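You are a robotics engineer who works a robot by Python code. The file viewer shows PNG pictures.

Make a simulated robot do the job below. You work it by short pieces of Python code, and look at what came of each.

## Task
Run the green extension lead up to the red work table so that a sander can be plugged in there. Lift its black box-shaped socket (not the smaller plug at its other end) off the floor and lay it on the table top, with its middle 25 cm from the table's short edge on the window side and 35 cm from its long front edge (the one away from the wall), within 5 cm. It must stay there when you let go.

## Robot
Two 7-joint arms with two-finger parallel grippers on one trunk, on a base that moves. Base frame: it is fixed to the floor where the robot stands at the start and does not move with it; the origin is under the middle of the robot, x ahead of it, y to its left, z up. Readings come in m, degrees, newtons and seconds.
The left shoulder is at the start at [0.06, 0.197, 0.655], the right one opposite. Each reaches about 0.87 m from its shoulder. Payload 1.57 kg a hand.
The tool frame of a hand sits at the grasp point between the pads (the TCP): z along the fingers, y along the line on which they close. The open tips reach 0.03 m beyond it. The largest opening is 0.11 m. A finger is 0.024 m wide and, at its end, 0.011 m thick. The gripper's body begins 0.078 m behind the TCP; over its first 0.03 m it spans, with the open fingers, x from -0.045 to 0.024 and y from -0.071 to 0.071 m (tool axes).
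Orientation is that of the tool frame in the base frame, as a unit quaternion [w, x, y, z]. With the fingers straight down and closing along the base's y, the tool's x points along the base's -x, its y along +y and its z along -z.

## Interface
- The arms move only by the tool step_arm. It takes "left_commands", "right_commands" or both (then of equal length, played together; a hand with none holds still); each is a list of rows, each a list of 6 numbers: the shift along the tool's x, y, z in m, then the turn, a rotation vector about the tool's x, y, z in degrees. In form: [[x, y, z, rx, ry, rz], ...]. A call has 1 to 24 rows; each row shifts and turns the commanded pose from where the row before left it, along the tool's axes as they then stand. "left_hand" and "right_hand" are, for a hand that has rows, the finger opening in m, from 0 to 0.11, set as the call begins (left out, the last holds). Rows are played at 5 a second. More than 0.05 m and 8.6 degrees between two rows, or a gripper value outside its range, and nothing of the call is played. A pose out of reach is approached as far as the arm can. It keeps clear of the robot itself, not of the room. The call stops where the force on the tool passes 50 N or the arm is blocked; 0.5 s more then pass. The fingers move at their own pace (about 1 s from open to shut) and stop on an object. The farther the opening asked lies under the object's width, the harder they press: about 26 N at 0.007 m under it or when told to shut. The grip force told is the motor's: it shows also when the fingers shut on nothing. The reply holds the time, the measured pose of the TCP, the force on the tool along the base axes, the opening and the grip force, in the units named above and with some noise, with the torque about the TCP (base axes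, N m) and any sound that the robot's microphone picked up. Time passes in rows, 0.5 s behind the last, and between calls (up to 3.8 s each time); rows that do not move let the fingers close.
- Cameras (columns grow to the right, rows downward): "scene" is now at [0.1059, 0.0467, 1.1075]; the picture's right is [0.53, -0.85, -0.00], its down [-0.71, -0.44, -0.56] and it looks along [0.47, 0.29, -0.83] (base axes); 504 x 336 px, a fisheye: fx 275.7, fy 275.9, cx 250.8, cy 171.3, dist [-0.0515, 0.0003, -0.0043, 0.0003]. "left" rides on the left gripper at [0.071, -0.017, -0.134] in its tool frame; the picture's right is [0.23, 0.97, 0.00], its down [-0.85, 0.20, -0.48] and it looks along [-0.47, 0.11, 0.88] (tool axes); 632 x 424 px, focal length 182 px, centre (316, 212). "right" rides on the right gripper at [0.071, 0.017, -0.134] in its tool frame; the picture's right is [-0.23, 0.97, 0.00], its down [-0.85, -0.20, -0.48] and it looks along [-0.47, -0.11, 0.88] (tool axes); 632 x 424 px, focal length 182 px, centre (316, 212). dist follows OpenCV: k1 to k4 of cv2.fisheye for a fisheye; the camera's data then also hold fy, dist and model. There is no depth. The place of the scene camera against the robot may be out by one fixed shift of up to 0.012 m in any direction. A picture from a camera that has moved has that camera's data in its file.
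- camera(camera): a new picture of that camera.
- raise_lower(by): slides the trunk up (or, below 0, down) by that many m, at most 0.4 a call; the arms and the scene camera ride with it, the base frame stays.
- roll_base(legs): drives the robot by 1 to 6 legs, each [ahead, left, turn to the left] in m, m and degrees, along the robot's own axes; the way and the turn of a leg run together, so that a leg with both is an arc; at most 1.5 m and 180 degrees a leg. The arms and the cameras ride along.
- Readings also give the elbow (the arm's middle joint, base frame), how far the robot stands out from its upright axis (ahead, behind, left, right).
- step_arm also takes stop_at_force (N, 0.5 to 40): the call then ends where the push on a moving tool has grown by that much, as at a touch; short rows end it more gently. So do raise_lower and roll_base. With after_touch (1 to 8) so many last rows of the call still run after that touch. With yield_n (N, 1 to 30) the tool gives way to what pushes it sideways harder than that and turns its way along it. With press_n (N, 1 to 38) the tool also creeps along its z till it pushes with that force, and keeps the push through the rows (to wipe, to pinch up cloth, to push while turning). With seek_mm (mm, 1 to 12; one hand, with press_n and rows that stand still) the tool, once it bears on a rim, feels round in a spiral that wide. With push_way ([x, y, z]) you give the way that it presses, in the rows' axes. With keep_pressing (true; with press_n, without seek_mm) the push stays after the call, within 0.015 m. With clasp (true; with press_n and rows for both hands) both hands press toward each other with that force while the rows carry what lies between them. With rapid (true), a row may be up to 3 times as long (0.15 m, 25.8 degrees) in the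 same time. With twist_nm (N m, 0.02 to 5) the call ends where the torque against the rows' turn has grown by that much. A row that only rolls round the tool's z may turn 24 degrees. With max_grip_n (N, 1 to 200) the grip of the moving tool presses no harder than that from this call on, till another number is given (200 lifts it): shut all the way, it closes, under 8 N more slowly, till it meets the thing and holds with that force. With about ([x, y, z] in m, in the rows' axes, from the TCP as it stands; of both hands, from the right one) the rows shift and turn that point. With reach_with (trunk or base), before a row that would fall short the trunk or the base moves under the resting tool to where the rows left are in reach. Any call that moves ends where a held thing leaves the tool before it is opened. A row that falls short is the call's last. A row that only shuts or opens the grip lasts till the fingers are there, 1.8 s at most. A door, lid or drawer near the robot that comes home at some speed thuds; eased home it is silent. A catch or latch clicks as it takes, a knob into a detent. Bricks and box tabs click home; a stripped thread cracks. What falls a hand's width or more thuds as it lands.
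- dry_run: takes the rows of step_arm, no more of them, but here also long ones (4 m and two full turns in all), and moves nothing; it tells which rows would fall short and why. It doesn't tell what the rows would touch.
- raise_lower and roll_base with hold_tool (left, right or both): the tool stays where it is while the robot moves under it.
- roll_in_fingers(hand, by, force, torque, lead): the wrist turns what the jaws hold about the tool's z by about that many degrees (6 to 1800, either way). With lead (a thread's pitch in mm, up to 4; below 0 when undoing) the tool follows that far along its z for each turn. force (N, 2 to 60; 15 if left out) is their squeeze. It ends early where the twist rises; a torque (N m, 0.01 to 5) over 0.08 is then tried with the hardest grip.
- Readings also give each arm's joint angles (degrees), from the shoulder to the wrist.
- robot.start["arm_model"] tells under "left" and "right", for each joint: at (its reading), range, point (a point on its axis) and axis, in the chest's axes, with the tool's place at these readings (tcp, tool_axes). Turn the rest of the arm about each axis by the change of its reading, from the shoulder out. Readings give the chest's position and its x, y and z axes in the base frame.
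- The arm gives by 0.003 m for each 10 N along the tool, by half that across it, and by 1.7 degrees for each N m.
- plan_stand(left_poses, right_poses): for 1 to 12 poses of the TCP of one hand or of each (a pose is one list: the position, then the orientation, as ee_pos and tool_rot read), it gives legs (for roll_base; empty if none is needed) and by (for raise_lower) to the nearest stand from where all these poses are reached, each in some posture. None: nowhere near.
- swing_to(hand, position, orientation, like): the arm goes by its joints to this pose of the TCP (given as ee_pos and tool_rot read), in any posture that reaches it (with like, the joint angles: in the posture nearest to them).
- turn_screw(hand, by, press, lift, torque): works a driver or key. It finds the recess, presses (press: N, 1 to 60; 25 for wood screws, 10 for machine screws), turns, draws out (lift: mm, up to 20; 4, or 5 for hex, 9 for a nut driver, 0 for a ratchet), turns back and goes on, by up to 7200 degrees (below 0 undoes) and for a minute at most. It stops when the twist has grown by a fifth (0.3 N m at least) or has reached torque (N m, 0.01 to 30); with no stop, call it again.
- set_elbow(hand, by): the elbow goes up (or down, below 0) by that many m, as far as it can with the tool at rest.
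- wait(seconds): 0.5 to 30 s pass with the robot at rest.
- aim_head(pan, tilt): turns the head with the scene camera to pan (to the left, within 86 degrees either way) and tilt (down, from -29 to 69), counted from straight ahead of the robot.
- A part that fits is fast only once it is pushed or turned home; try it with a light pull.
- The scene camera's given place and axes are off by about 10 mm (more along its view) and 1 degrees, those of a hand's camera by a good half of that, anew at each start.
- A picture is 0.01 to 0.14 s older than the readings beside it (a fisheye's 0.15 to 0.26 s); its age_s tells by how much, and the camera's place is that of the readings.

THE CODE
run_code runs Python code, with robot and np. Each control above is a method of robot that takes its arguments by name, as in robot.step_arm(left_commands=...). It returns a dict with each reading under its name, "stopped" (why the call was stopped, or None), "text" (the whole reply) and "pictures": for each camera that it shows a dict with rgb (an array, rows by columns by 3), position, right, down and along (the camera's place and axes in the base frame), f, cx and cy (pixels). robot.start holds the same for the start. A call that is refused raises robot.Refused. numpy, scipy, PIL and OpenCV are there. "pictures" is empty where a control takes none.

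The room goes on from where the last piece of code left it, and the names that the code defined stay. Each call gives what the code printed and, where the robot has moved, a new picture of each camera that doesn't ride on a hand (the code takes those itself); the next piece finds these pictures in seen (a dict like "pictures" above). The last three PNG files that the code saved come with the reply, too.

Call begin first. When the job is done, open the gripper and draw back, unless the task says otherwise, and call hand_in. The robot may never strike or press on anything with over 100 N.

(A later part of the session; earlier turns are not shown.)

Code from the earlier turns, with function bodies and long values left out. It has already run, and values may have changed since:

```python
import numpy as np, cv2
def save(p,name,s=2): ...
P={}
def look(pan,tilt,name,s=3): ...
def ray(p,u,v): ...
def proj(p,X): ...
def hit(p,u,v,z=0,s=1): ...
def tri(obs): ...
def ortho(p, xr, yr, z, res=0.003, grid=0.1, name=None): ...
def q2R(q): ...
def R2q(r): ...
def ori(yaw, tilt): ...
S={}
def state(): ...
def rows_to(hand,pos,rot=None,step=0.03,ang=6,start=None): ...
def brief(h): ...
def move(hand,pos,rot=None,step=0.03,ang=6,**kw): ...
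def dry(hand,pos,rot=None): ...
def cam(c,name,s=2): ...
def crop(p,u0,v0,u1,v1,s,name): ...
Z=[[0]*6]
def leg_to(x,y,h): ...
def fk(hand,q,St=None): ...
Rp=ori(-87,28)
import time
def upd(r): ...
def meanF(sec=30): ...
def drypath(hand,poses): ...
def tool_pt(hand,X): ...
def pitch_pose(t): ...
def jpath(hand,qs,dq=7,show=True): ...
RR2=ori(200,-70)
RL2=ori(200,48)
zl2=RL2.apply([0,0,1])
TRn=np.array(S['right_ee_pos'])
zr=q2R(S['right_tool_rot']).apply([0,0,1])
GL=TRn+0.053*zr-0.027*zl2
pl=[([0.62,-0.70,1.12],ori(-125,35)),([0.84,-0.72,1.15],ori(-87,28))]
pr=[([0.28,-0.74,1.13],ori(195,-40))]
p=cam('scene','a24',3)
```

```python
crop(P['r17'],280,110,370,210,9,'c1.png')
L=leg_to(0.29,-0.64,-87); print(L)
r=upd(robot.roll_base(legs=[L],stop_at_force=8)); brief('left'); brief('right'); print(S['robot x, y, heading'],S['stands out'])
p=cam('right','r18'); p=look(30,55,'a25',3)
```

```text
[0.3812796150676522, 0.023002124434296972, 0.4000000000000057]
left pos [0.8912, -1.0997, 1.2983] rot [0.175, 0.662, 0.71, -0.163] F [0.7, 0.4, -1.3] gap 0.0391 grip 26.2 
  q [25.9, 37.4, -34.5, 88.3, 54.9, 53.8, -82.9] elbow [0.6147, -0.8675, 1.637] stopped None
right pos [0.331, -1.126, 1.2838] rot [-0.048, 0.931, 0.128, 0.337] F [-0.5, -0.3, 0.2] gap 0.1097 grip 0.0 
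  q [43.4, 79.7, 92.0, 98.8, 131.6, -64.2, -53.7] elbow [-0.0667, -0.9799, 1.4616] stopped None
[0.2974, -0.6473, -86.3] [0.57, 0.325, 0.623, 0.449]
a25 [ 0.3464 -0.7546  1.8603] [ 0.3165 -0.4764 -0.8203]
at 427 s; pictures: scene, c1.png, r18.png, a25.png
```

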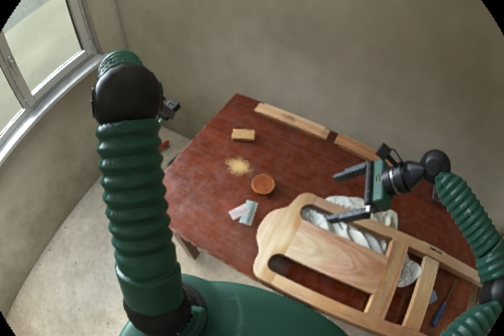

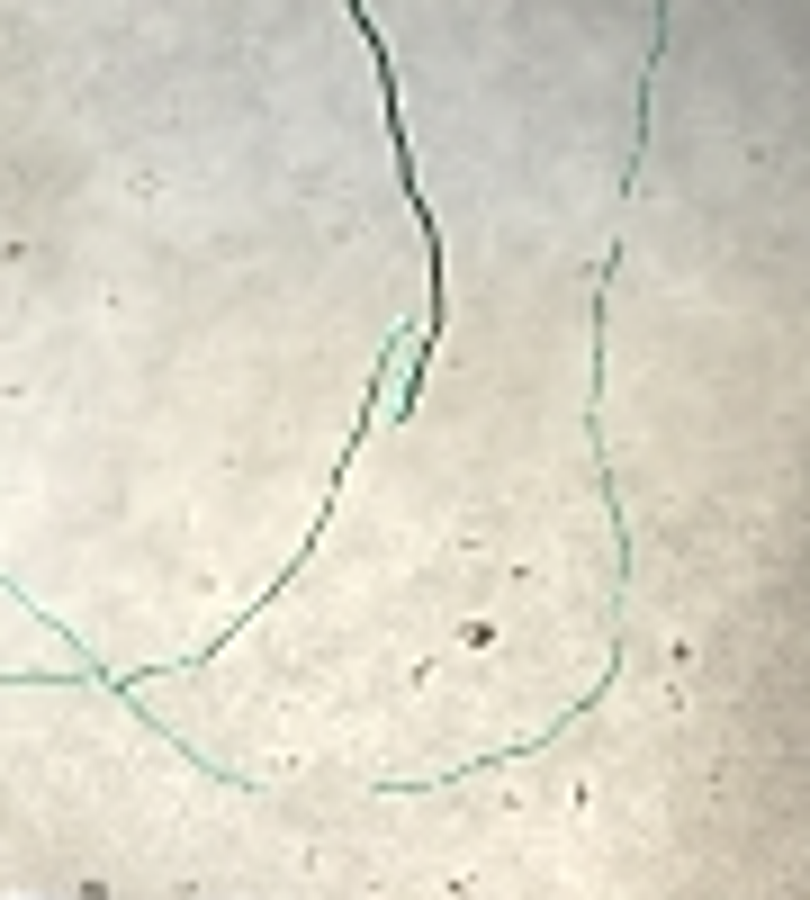

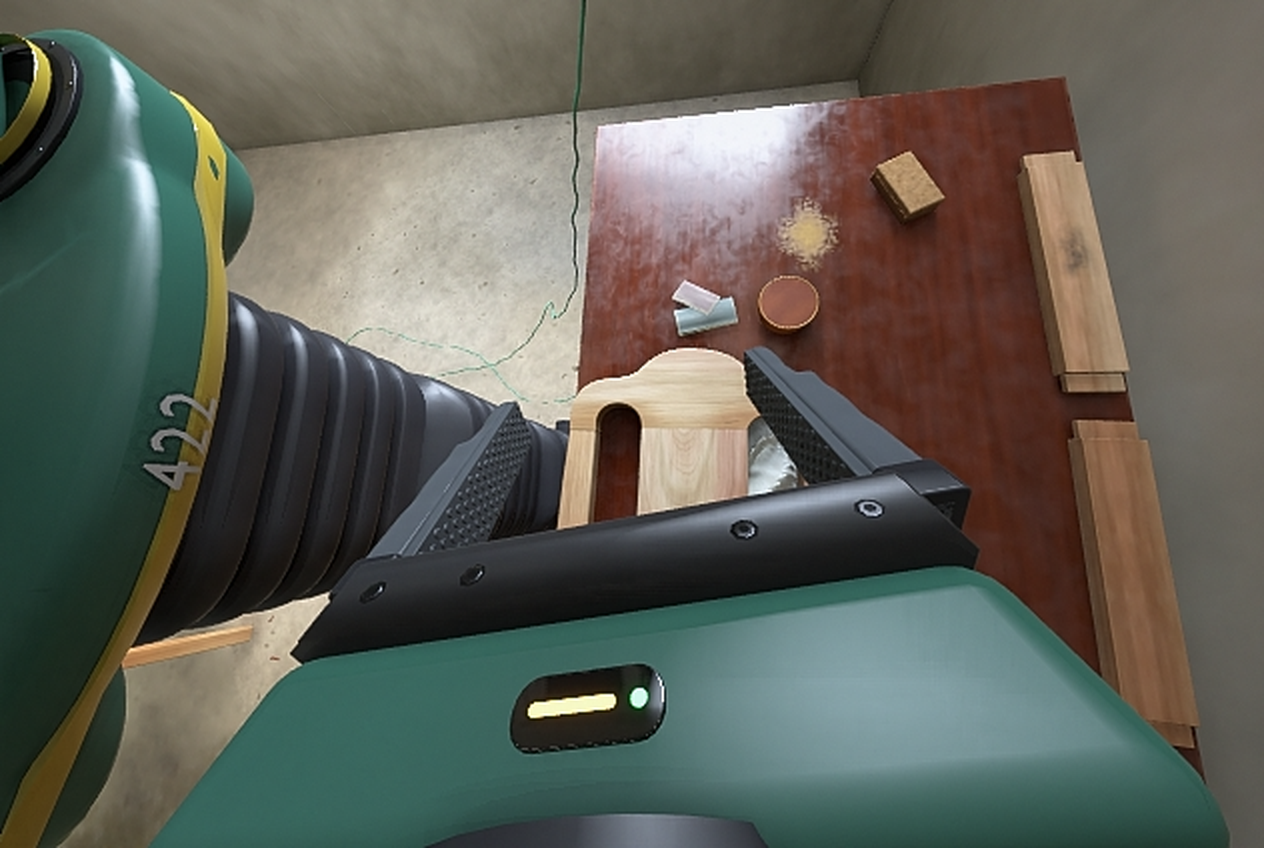

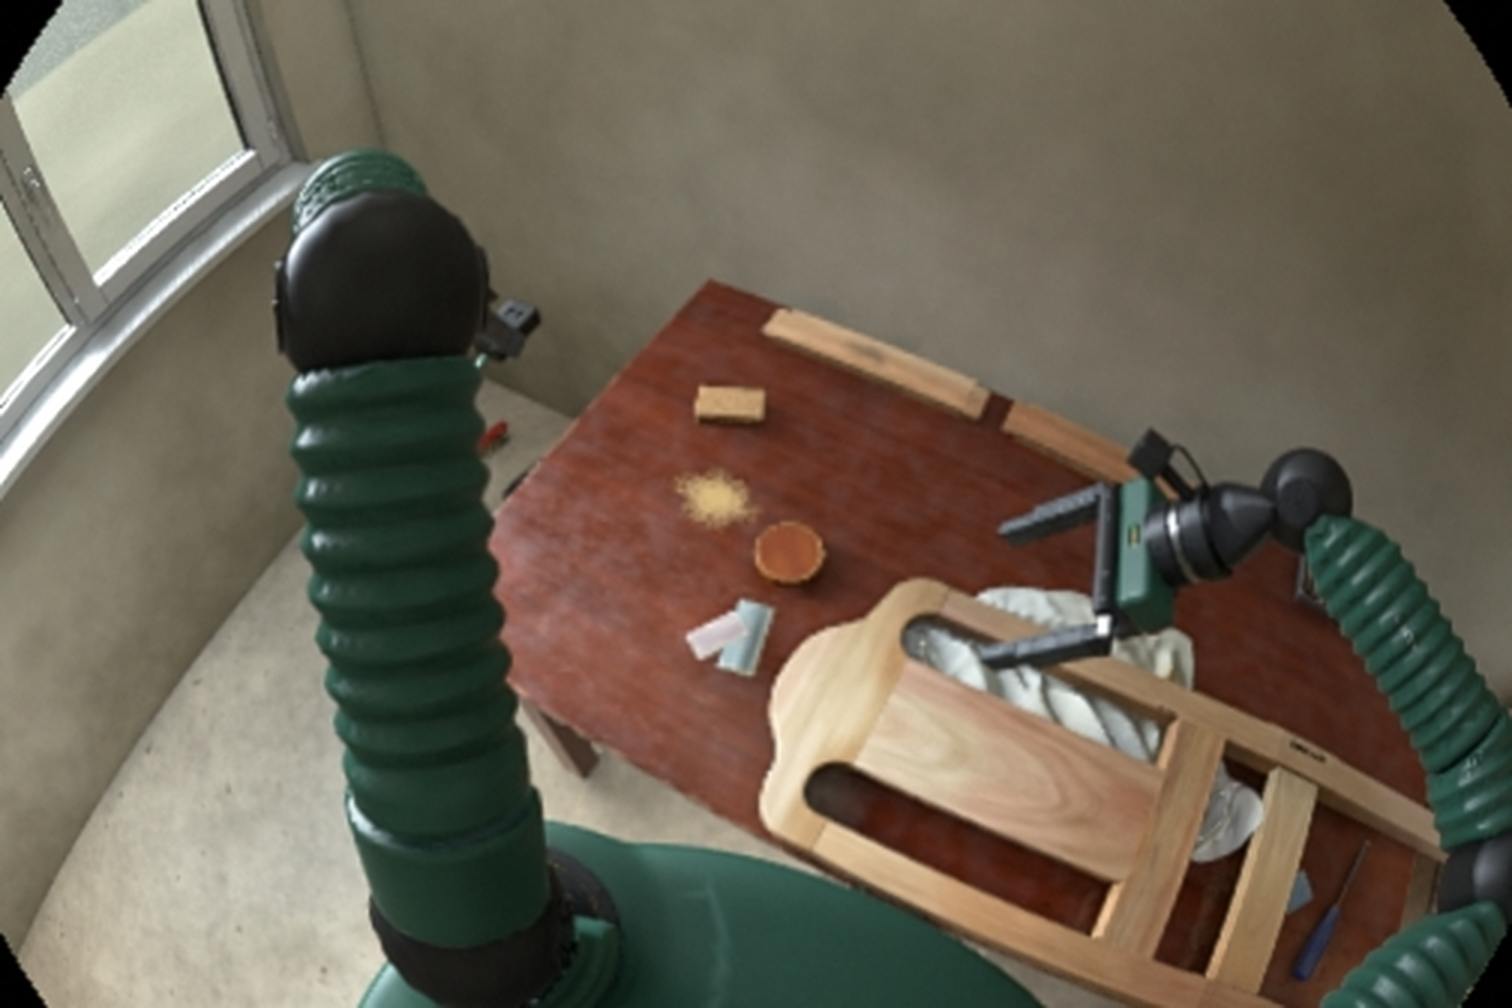

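```python
state()
pl=[([0.845,-1.29,1.28],Rp)]
if drypath('left',pl):
    move('left',*pl[0],step=0.012)
    p=cam('right','r19')
    r=upd(robot.raise_lower(by=-0.22,stop_at_force=6)); brief('left'); brief('right')
    if drypath('left',[([0.845,-1.29,0.845],Rp)]):
        move('left',[0.845,-1.29,0.846],Rp,step=0.01)
        F1=meanF(30)
        move('left',[0.843,-1.26,0.846],Rp,step=0.003)
        F2=meanF(30); F3=meanF(30)
        p=cam('left','l35'); p=cam('right','r20')
```

```text
1 every row is in reach
left pos [0.8435, -1.2905, 1.2802] rot [0.174, 0.667, 0.704, -0.17] F [-0.1, 1.5, -1.3] gap 0.0391 grip 26.1 
  q [19.5, 60.0, -31.6, 48.4, 50.6, 58.3, -52.6] elbow [0.6223, -0.9472, 1.5364] stopped None
left pos [0.8429, -1.2909, 1.0601] rot [0.174, 0.667, 0.705, -0.168] F [-1.0, 0.6, -1.1] gap 0.0391 grip 26.1 
  q [18.4, 60.7, -34.7, 48.3, 53.6, 59.2, -53.4] elbow [0.6187, -0.9495, 1.313] stopped None
right pos [0.3315, -1.1266, 1.0621] rot [-0.048, 0.931, 0.128, 0.337] F [-1.0, -0.1, -0.4] gap 0.1097 grip 0.1 
  q [43.4, 79.8, 92.0, 98.8, 131.5, -64.1, -53.7] elbow [-0.0659, -0.9779, 1.2423] stopped None
1 every row is in reach
left pos [0.8458, -1.2904, 0.8474] rot [0.177, 0.668, 0.703, -0.166] F [0.4, -0.4, -0.8] gap 0.0389 grip 26.4 
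  q [23.1, 81.5, -24.0, 44.2, 57.7, 40.6, -62.8] elbow [0.6468, -0.97, 1.1997] stopped None
mean F [-0.02, 0.11, -0.39] [-0.04, -0.05, -0.01] z [0.8458, -1.2902, 0.8473]
left pos [0.843, -1.2604, 0.8445] rot [0.177, 0.669, 0.703, -0.165] F [-0.4, -0.6, 0.1] gap 0.0389 grip 25.7 
  q [23.2, 74.9, -21.2, 58.6, 62.5, 36.1, -74.0] elbow [0.6453, -0.9626, 1.2332] stopped None
mean F [0.07, 0.04, -0.36] [0.04, -0.01, -0.02] z [0.8428, -1.2606, 0.8442]
mean F [0.04, 0.08, -0.37] [0.01, 0.03, 0.0] z [0.8428, -1.2606, 0.8442]
at 544 s; pictures: scene, r19.png, l35.png, r20.png
```

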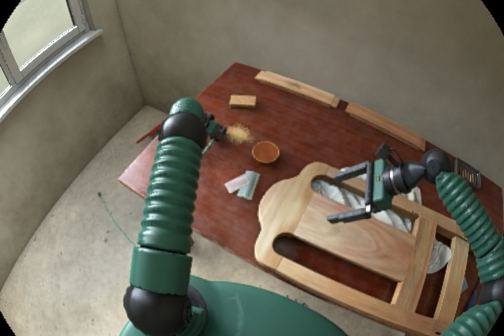

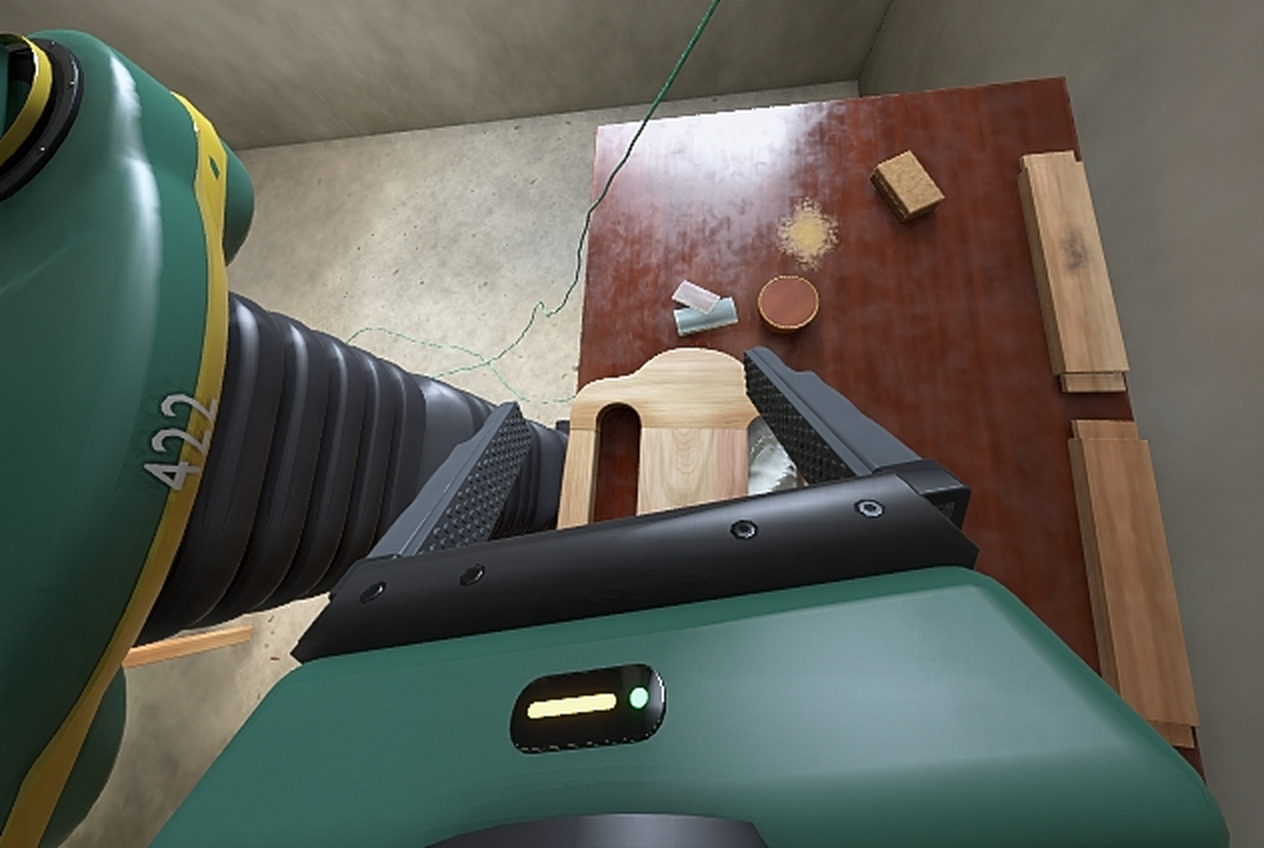

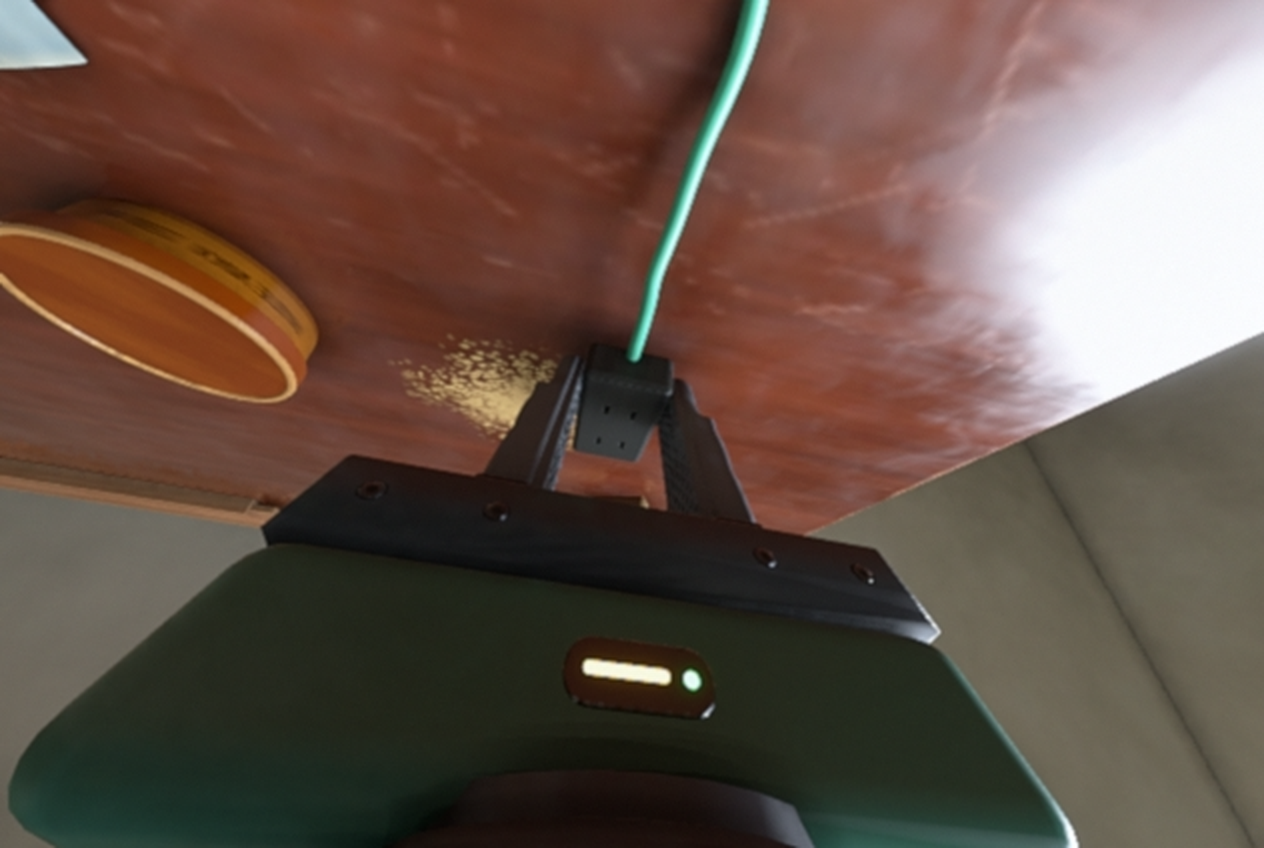

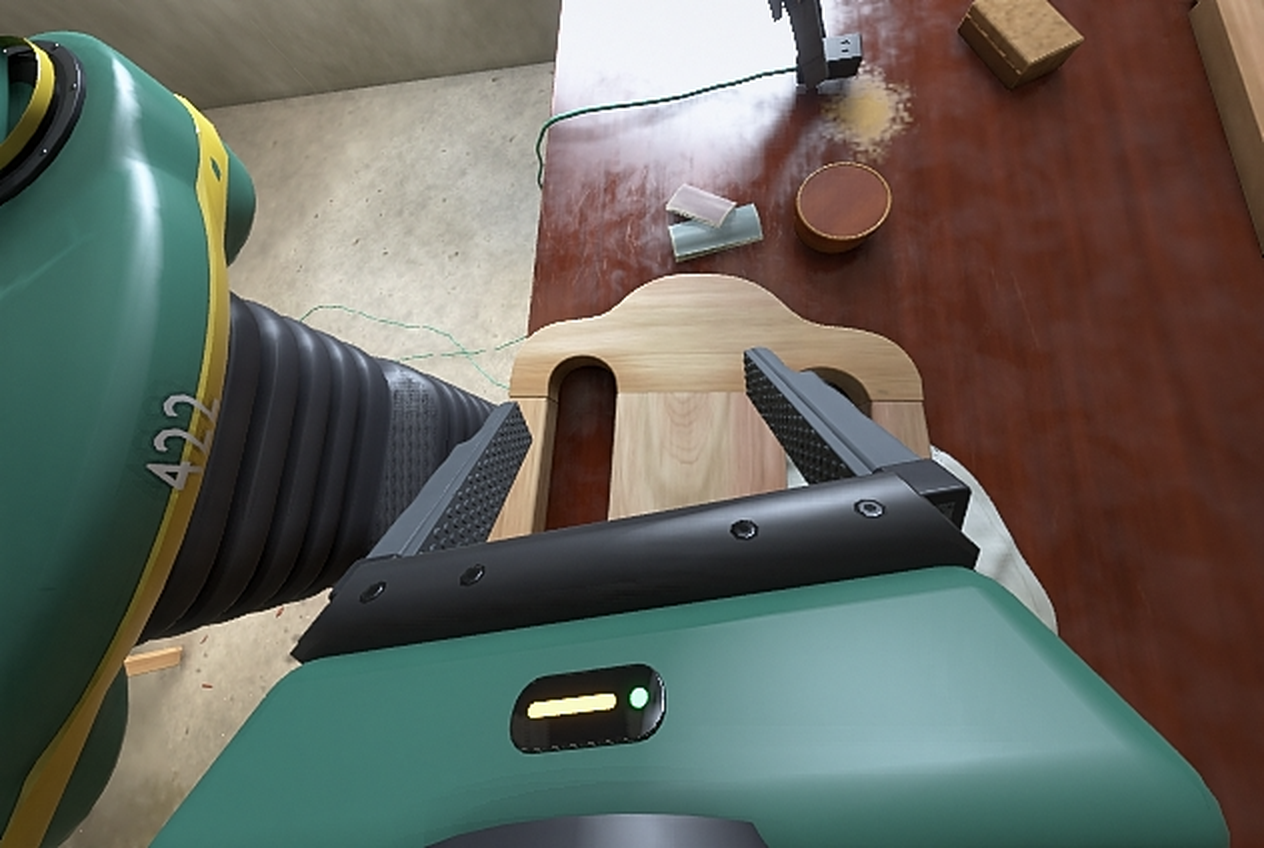

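```python
p0=np.array(S['left_ee_pos'])
rows=rows_to('left',p0+[0,0,-0.02],Rp,step=0.002)
r=upd(robot.step_arm(left_commands=rows,stop_at_force=4)); brief('left')
meanF(5)
def stepw(hand,d,n=1,**kw):
    dl=q2R(S[hand+'_tool_rot']).inv().apply(np.array(d,float)/n)
    r=upd(robot.step_arm(**{hand+'_commands':[[float(x) for x in dl]+[0,0,0]]*n},**kw)); return r
stepw('left',[0,0,-0.001]); F=meanF(5)
if F[2]<3: stepw('left',[0,0,-0.001]); F=meanF(5)
stepw('left',[0,0.008,0],4); F=meanF(8); print('mu',F[1]/F[2])
stepw('left',[0,0.008,0],4); F=meanF(8); print('mu',F[1]/F[2])
stepw('left',[0,-0.016,0],8); F=meanF(8); print('mu',F[1]/F[2])
p=cam('left','l36'); p=cam('right','r21'); crop(p,370,0,470,70,10,'c1.png')
```

```text
left pos [0.8429, -1.26, 0.833] rot [0.175, 0.669, 0.703, -0.165] F [0.5, 0.1, 0.5] gap 0.0389 grip 26.2 
  q [23.8, 76.7, -20.7, 57.0, 62.4, 35.7, -73.9] elbow [0.6493, -0.9654, 1.2247] stopped stopped in row 10 (left hand): the force on the tool changed by as much as was asked; the commanded pose now lies on the row's line, as far along as the tool got
mean F [0.03, 0.19, 0.38] [-0.08, 0.15, -0.06] z [0.843, -1.2601, 0.833]
mean F [0.57, 0.05, 2.5] [0.03, 0.11, 0.08] z [0.8407, -1.2594, 0.834]
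mean F [0.23, 0.06, 5.63] [-0.04, 0.04, 0.04] z [0.8406, -1.2594, 0.834]
mean F [-0.21, -1.0, 7.23] [0.09, 0.06, 0.17] z [0.8406, -1.2513, 0.8342]
mu -0.1383125864453665
mean F [-0.11, -1.02, 6.08] [-0.07, 0.04, -0.08] z [0.8417, -1.2427, 0.8334]
mu -0.16776315789473684
mean F [-0.42, 1.98, 5.83] [-0.05, 0.02, 0.01] z [0.8405, -1.2587, 0.8315]
mu 0.33962264150943394
at 591 s; pictures: scene, l36.png, r21.png, c1.png
```

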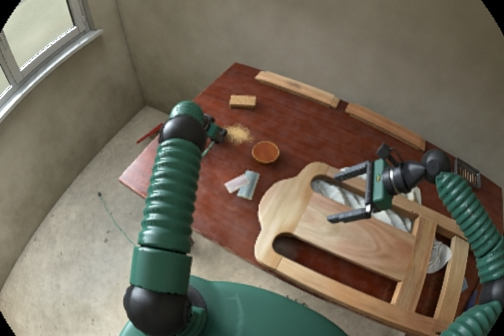

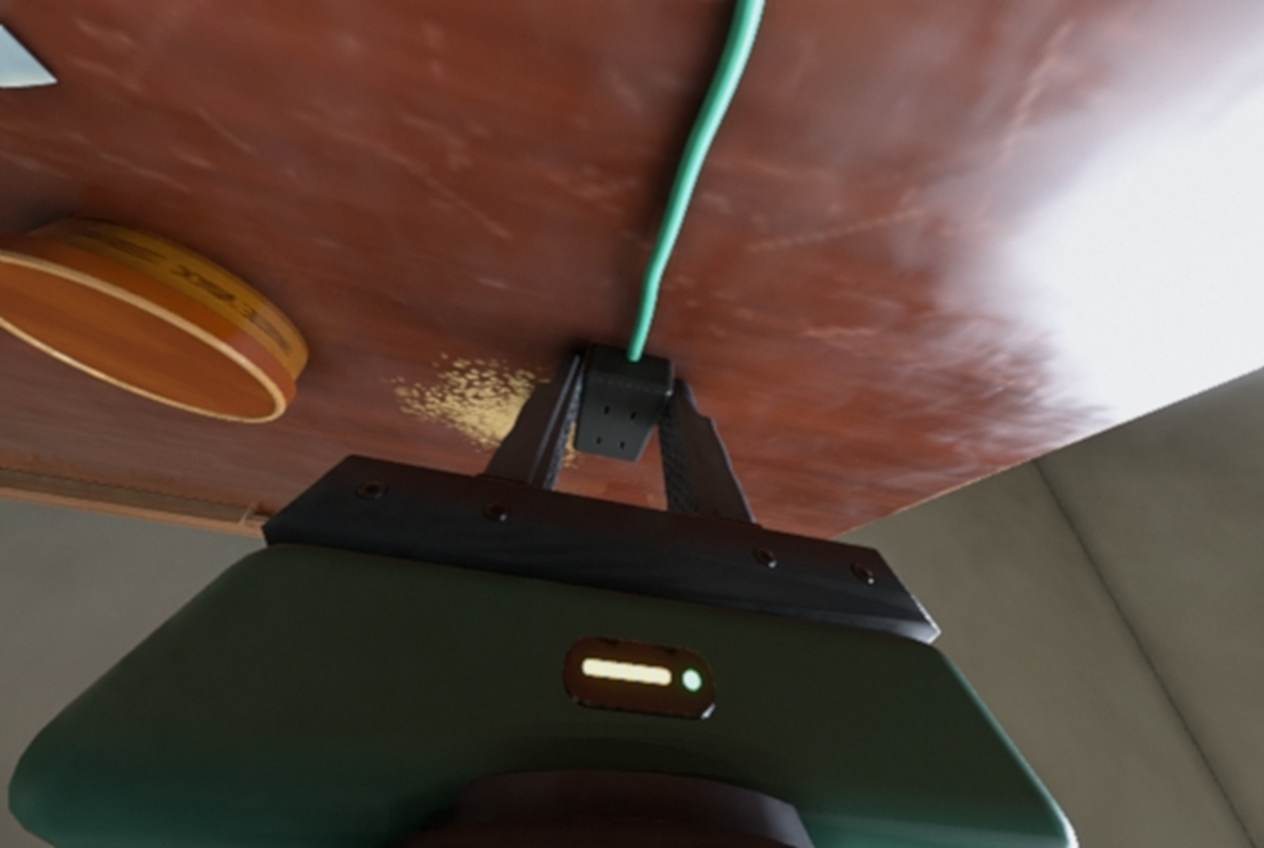

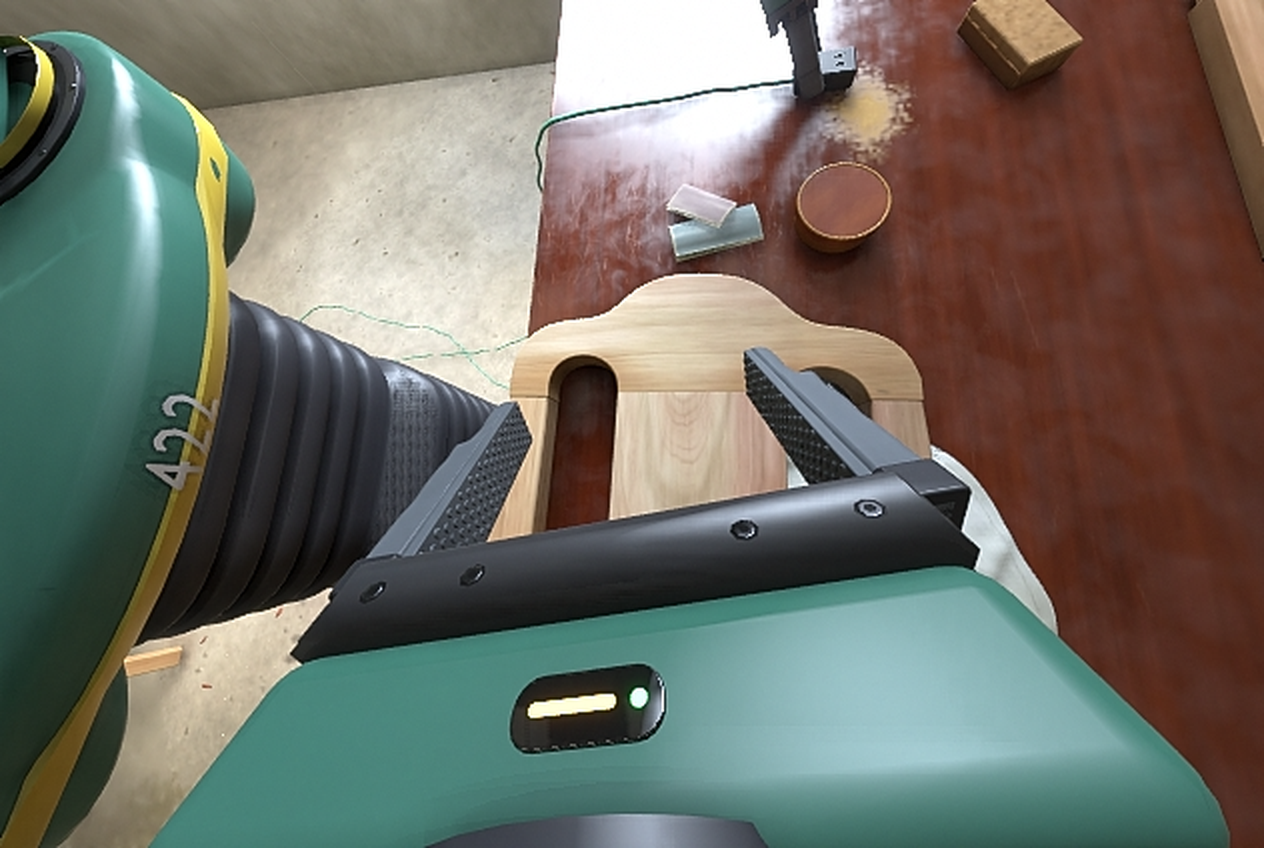

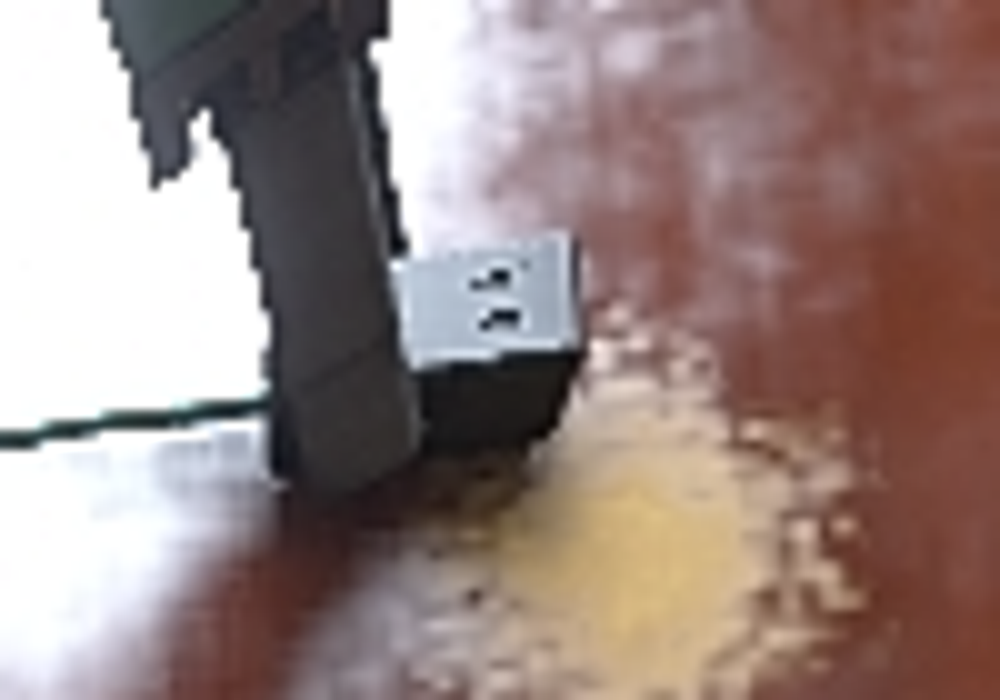

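```python
t0=time.time()
def mF(sec):
    r=upd(robot.wait(seconds=sec)); return np.array(r['left_mean force'])
out=[]
for d in [(0,.002,0)]*4+[(0,-.002,0)]*4+[(.002,0,0)]*3+[(-.002,0,0)]*3:
    r=stepw('left',d,2); F0=np.array(r['left_force']); F=mF(3)
    print(d,S['left_ee_pos'],F0,F,'ratio %.2f'%(np.hypot(F[0],F[1]-0.07)/(F[2]+0.37)))
    if F[2]>14: stepw('left',[0,0,0.001])
    if F[2]<3: stepw('left',[0,0,-0.001])
stepw('left',[0,0,0.008],4); print(mF(10),S['left_ee_pos'])
print(time.time()-t0)
```

```text
(0, 0.002, 0) [0.8416, -1.2575, 0.8336] [-0.2 -0.2  6.2] [-0.38 -0.36  5.66] ratio 0.10
(0, 0.002, 0) [0.842, -1.2557, 0.8327] [-0.3 -1.8  6.2] [-0.43 -1.27  5.68] ratio 0.23
(0, 0.002, 0) [0.8413, -1.2535, 0.833] [ 0.3 -0.7  4.1] [-0.2  -1.08  4.55] ratio 0.24
(0, 0.002, 0) [0.8406, -1.2518, 0.8331] [-0.1 -1.8  4.5] [ 0.02 -0.86  4.23] ratio 0.20
(0, -0.002, 0) [0.8404, -1.2525, 0.833] [0.7 1.2 5. ] [0.   1.38 5.13] ratio 0.24
(0, -0.002, 0) [0.8409, -1.2553, 0.8336] [0.5 1.9 5.2] [0.29 1.53 4.72] ratio 0.29
(0, -0.002, 0) [0.8423, -1.2571, 0.832] [-1.2  2.7  5.5] [-0.7   2.31  6.09] ratio 0.36
(0, -0.002, 0) [0.8409, -1.2582, 0.8338] [0.6 2.4 5.4] [-0.01  2.64  6.02] ratio 0.40
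(0.002, 0, 0) [0.8441, -1.2596, 0.8326] [-2.   0.7  6.3] [-1.35  1.56  5.92] ratio 0.32
(0.002, 0, 0) [0.8446, -1.2593, 0.8335] [-2.   1.9  6.1] [-1.75  1.17  6.32] ratio 0.31
(0.002, 0, 0) [0.8471, -1.2584, 0.8338] [-1.1  0.5  5.2] [-1.52  1.28  6.19] ratio 0.30
(-0.002, 0, 0) [0.8468, -1.2581, 0.8338] [1.1 0.7 6.8] [0.35 0.43 6.48] ratio 0.07
(-0.002, 0, 0) [0.8433, -1.2594, 0.8333] [1.7 1.2 6.6] [1.06 0.78 5.88] ratio 0.20
(-0.002, 0, 0) [0.8426, -1.2584, 0.8325] [2.1 1.  5.4] [1.04 0.73 5.85] ratio 0.20
[-0.06  0.84 -0.37] [0.8414, -1.2581, 0.8376]
74.87581157684326
at 652 s; pictures: scene
```

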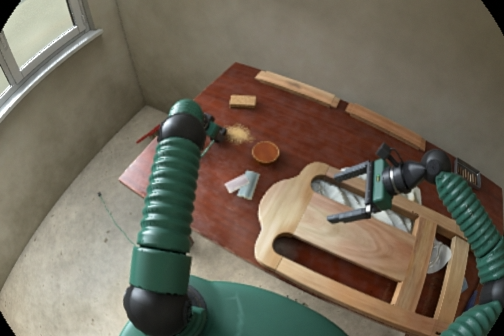

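```python
move('left',[0.838,-1.315,0.8385],Rp,step=0.006)
scan=[]
stepw('left',[0,0.01,0],4)
for i in range(9):
    F=mF(20); scan.append((S['left_ee_pos'][1],*F)); print(S['left_ee_pos'],F)
    stepw('left',[0,0.005,0],2)
p=cam('right','r22'); crop(p,250,20,430,110,7,'c1.png')
```

```text
left pos [0.8403, -1.3158, 0.8375] rot [0.177, 0.665, 0.706, -0.169] F [-0.5, 1.8, 0.9] gap 0.0389 grip 25.8 
  q [24.2, 90.6, -27.7, 26.0, 54.2, 45.8, -50.7] elbow [0.6561, -0.961, 1.1523] stopped None
[0.8392, -1.3075, 0.8397] [ 0.07  0.36 -0.34]
[0.8389, -1.3013, 0.8395] [-0.04 -0.03 -0.26]
[0.8387, -1.2959, 0.8399] [ 0.05 -0.02 -0.26]
[0.8397, -1.2909, 0.8406] [-0.06  0.04 -0.3 ]
[0.8401, -1.287, 0.8373] [ 0.02  0.07 -0.31]
[0.8405, -1.2832, 0.8404] [-0.04  0.15 -0.36]
[0.841, -1.2757, 0.8397] [ 0.02  0.42 -0.31]
[0.8391, -1.2724, 0.8384] [ 0.03  0.19 -0.25]
[0.8371, -1.2657, 0.8383] [ 0.07  0.06 -0.23]
at 842 s; pictures: scene, r22.png, c1.png
```

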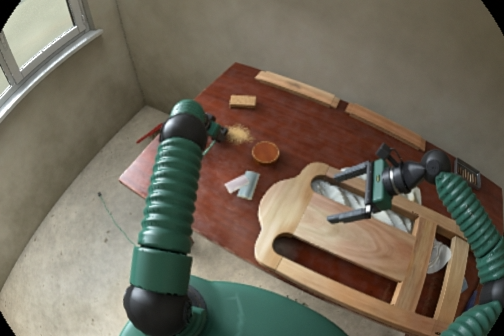

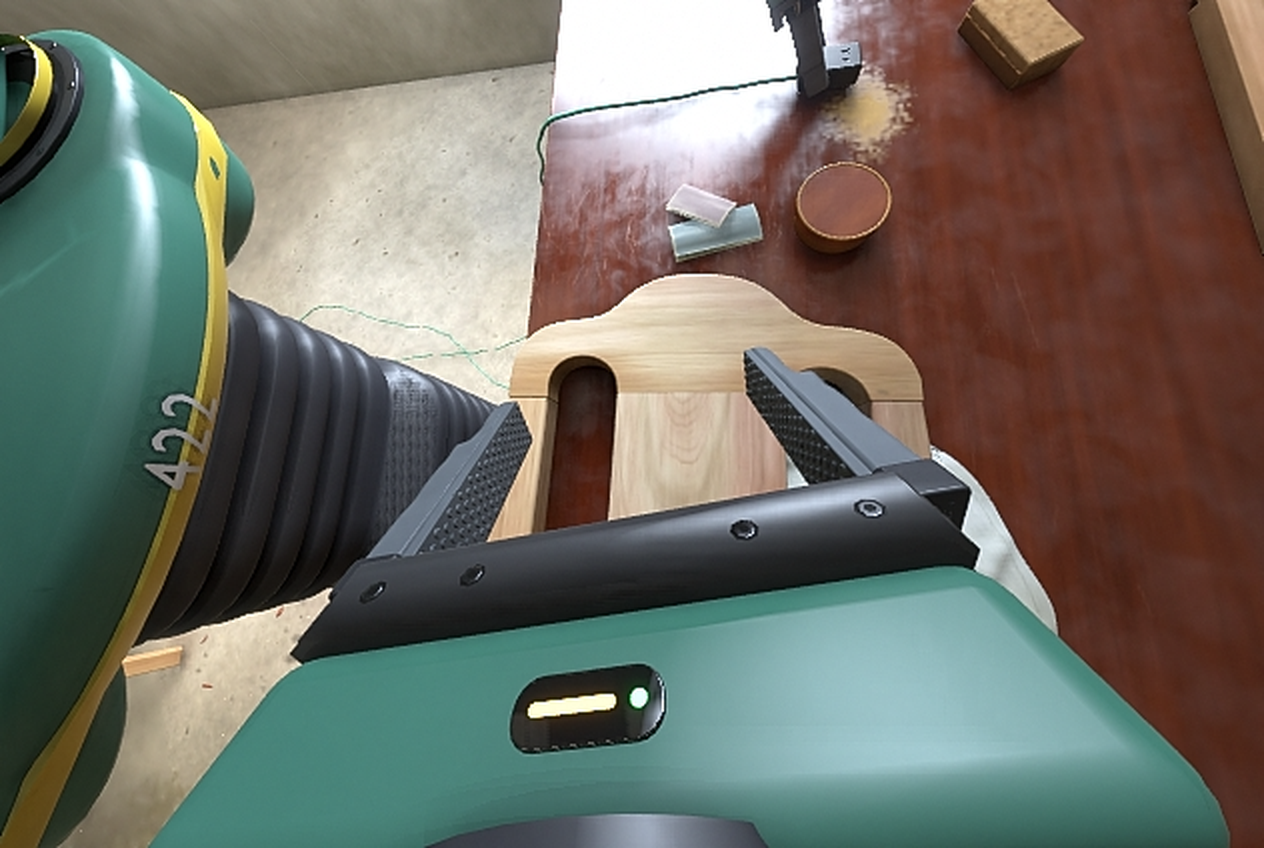

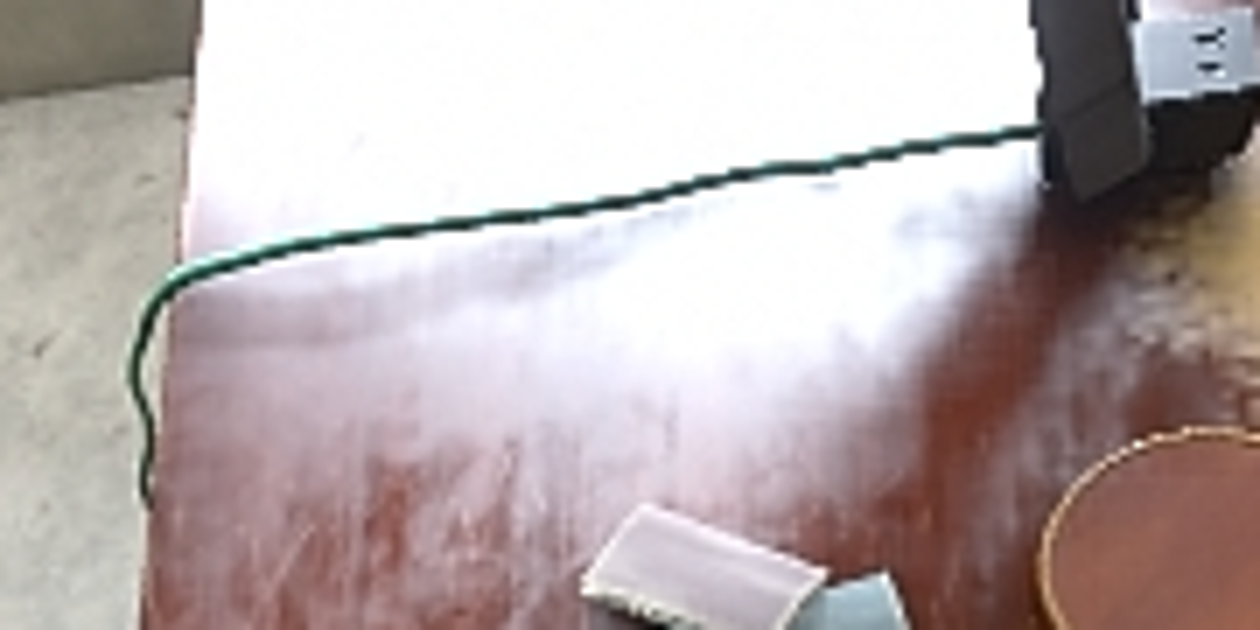

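```python
for i in range(9):
    F=mF(20); scan.append((S['left_ee_pos'][1],*F)); print(S['left_ee_pos'],F)
    stepw('left',[0,0.005,0],2)
p=cam('right','r23'); crop(p,250,20,430,110,7,'c1.png')
print(np.mean(np.array(scan),0),np.std(np.array(scan),0))
```

```text
[0.8392, -1.261, 0.8402] [ 0.    0.09 -0.31]
[0.8384, -1.2561, 0.84] [-0.02  0.01 -0.27]
[0.8387, -1.2509, 0.8396] [-0.01 -0.01 -0.3 ]
[0.8381, -1.2458, 0.8395] [ 0.06 -0.15 -0.25]
[0.8395, -1.2404, 0.8395] [ 0.   -0.01 -0.32]
[0.8385, -1.2354, 0.8404] [ 0.07 -0.09 -0.31]
[0.8389, -1.2295, 0.8395] [ 0.04 -0.1  -0.36]
[0.8387, -1.226, 0.8398] [ 0.07 -0.08 -0.32]
[0.8384, -1.2205, 0.8388] [ 0.07  0.01 -0.4 ]
[-1.2636  0.0222  0.0506 -0.3033] [0.0265 0.0424 0.1463 0.0433]
at 1029 s; pictures: scene, r23.png, c1.png
```

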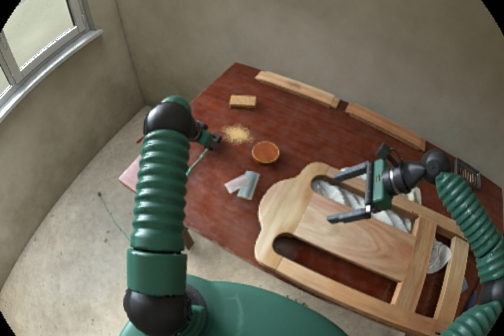

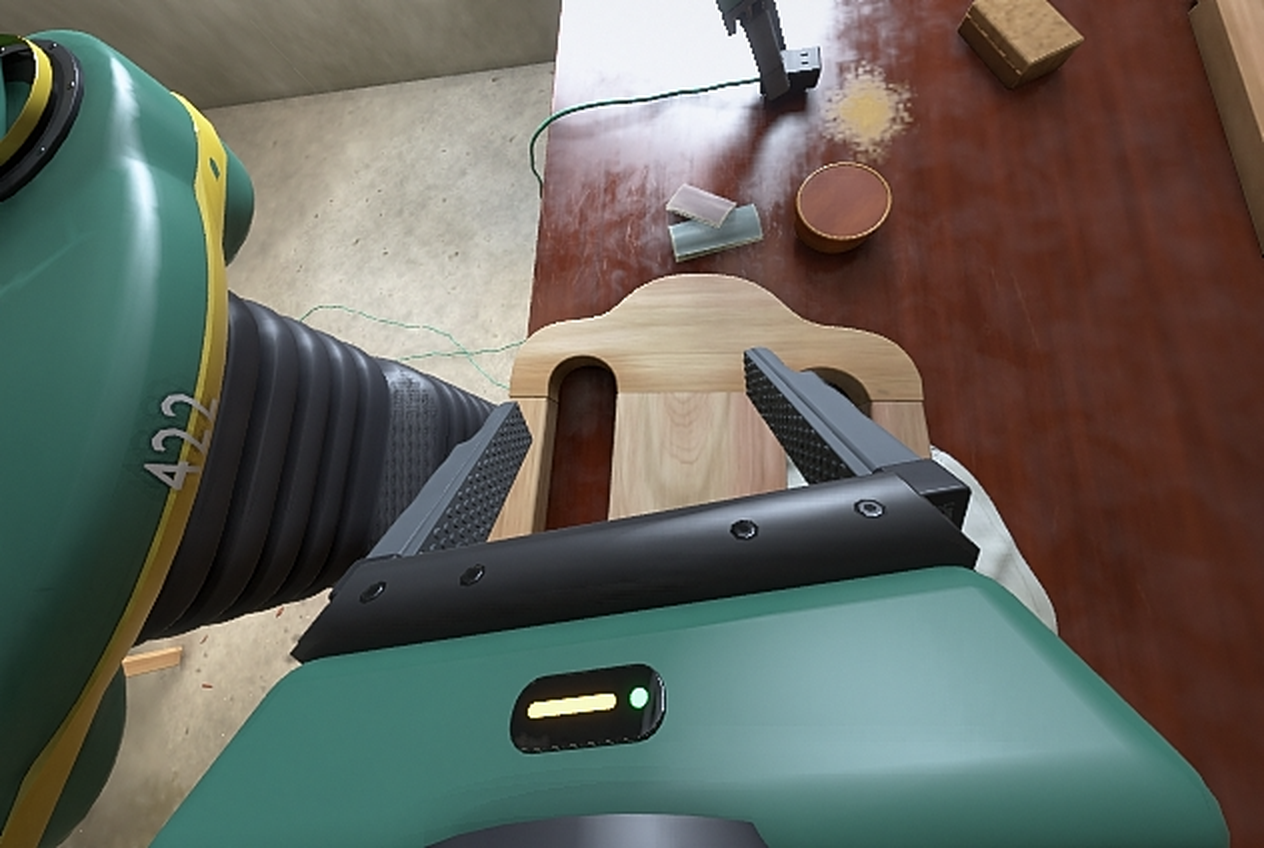

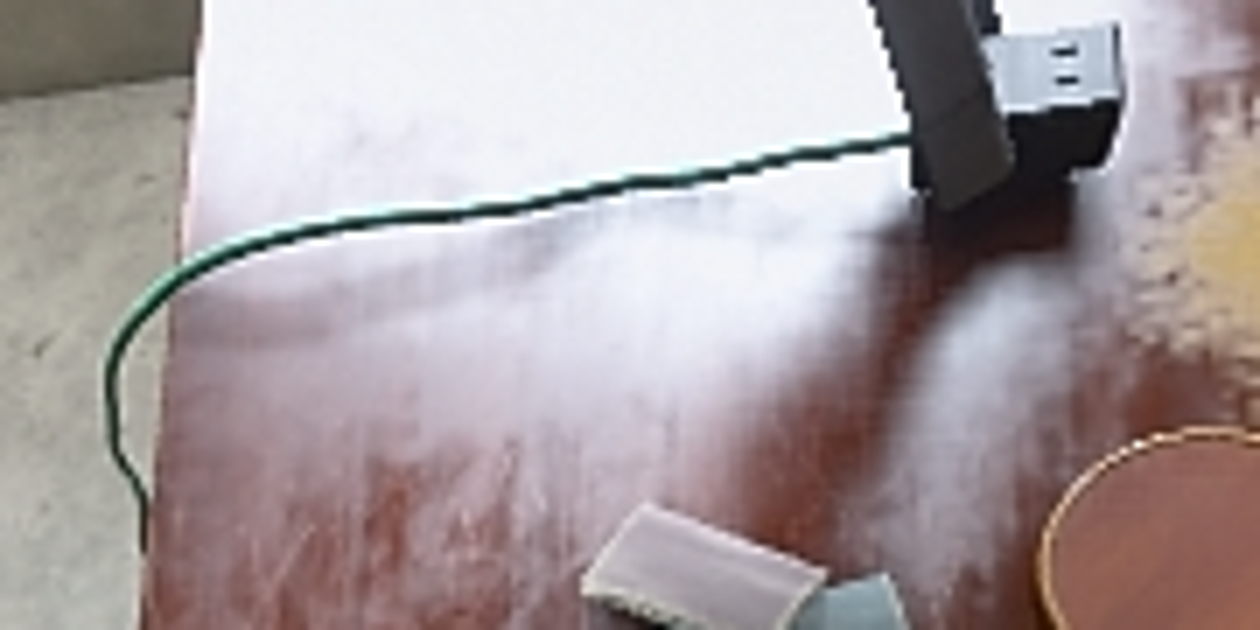

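```python
for nm,pts in (('r18',[(598,127),(1066,77),(581,380)]),):
    A,B,C_=[hit(P[nm],u,v,0.8,2) for u,v in pts]; print(nm,A,B,C_,np.degrees(np.arctan2(*(B-A)[[1,0]])),np.degrees(np.arctan2(*(C_-A)[[1,0]])),np.linalg.norm(B-A))
A,B=hit(P['a25'],712,281,0.8,3),hit(P['a25'],495,520,0.8,3); print('head',A,B)
print('right cam socket top far corners',hit(P['r23'],820,47,0.83,2),hit(P['r23'],822,66,0.83,2),'edge',hit(P['r23'],561,2,0.8,2),hit(P['r23'],531,325,0.8,2),'tcp',S['left_ee_pos'])
move('left',[0.836,-1.275,0.8395],Rp,step=0.005)
scan2=[]
for i in range(10):
    stepw('left',[0,0.006,0],2)
    F=mF(20); scan2.append((S['left_ee_pos'][1],*F)); print(S['left_ee_pos'],F)
p=cam('right','r24'); crop(p,250,20,430,110,7,'c1.png')
```

```text
r18 [ 1.0529 -0.9091  0.8   ] [ 1.0943 -1.7628  0.8   ] [ 0.4919 -0.9409  0.8   ] -87.219240616627 -176.7568972733206 0.8547270935354027
head [ 1.1448 -1.8052  0.8   ] [ 1.0982 -1.131   0.8   ]
right cam socket top far corners [ 0.8493 -1.2707  0.83  ] [ 0.8209 -1.2732  0.83  ] edge [ 1.0237 -0.9071  0.8   ] [ 0.4955 -0.9381  0.8   ] tcp [0.837, -1.2159, 0.8402]
left pos [0.8372, -1.2753, 0.8388] rot [0.174, 0.665, 0.706, -0.167] F [0.4, 0.8, -0.5] gap 0.0389 grip 26.0 
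  q [22.9, 78.0, -20.9, 53.0, 59.6, 36.8, -68.6] elbow [0.6464, -0.966, 1.2162] stopped None
[0.8379, -1.2682, 0.8386] [-0.05  0.14 -0.27]
[0.8381, -1.2616, 0.8392] [ 0.01  0.16 -0.32]
[0.837, -1.2572, 0.8382] [ 0.01 -0.1  -0.3 ]
[0.8372, -1.2507, 0.8395] [ 0.    0.09 -0.29]
[0.8374, -1.2459, 0.8395] [-0.07 -0.13 -0.31]
[0.8364, -1.2391, 0.8389] [ 0.  -0.1 -0.3]
[0.837, -1.2341, 0.8373] [ 0.02  0.01 -0.27]
[0.8375, -1.2283, 0.8381] [ 0.1   0.01 -0.27]
[0.8382, -1.2217, 0.8402] [ 0.05 -0.02 -0.33]
[0.8375, -1.2169, 0.838] [ 0.03  0.04 -0.32]
at 1239 s; pictures: scene, r24.png, c1.png
```

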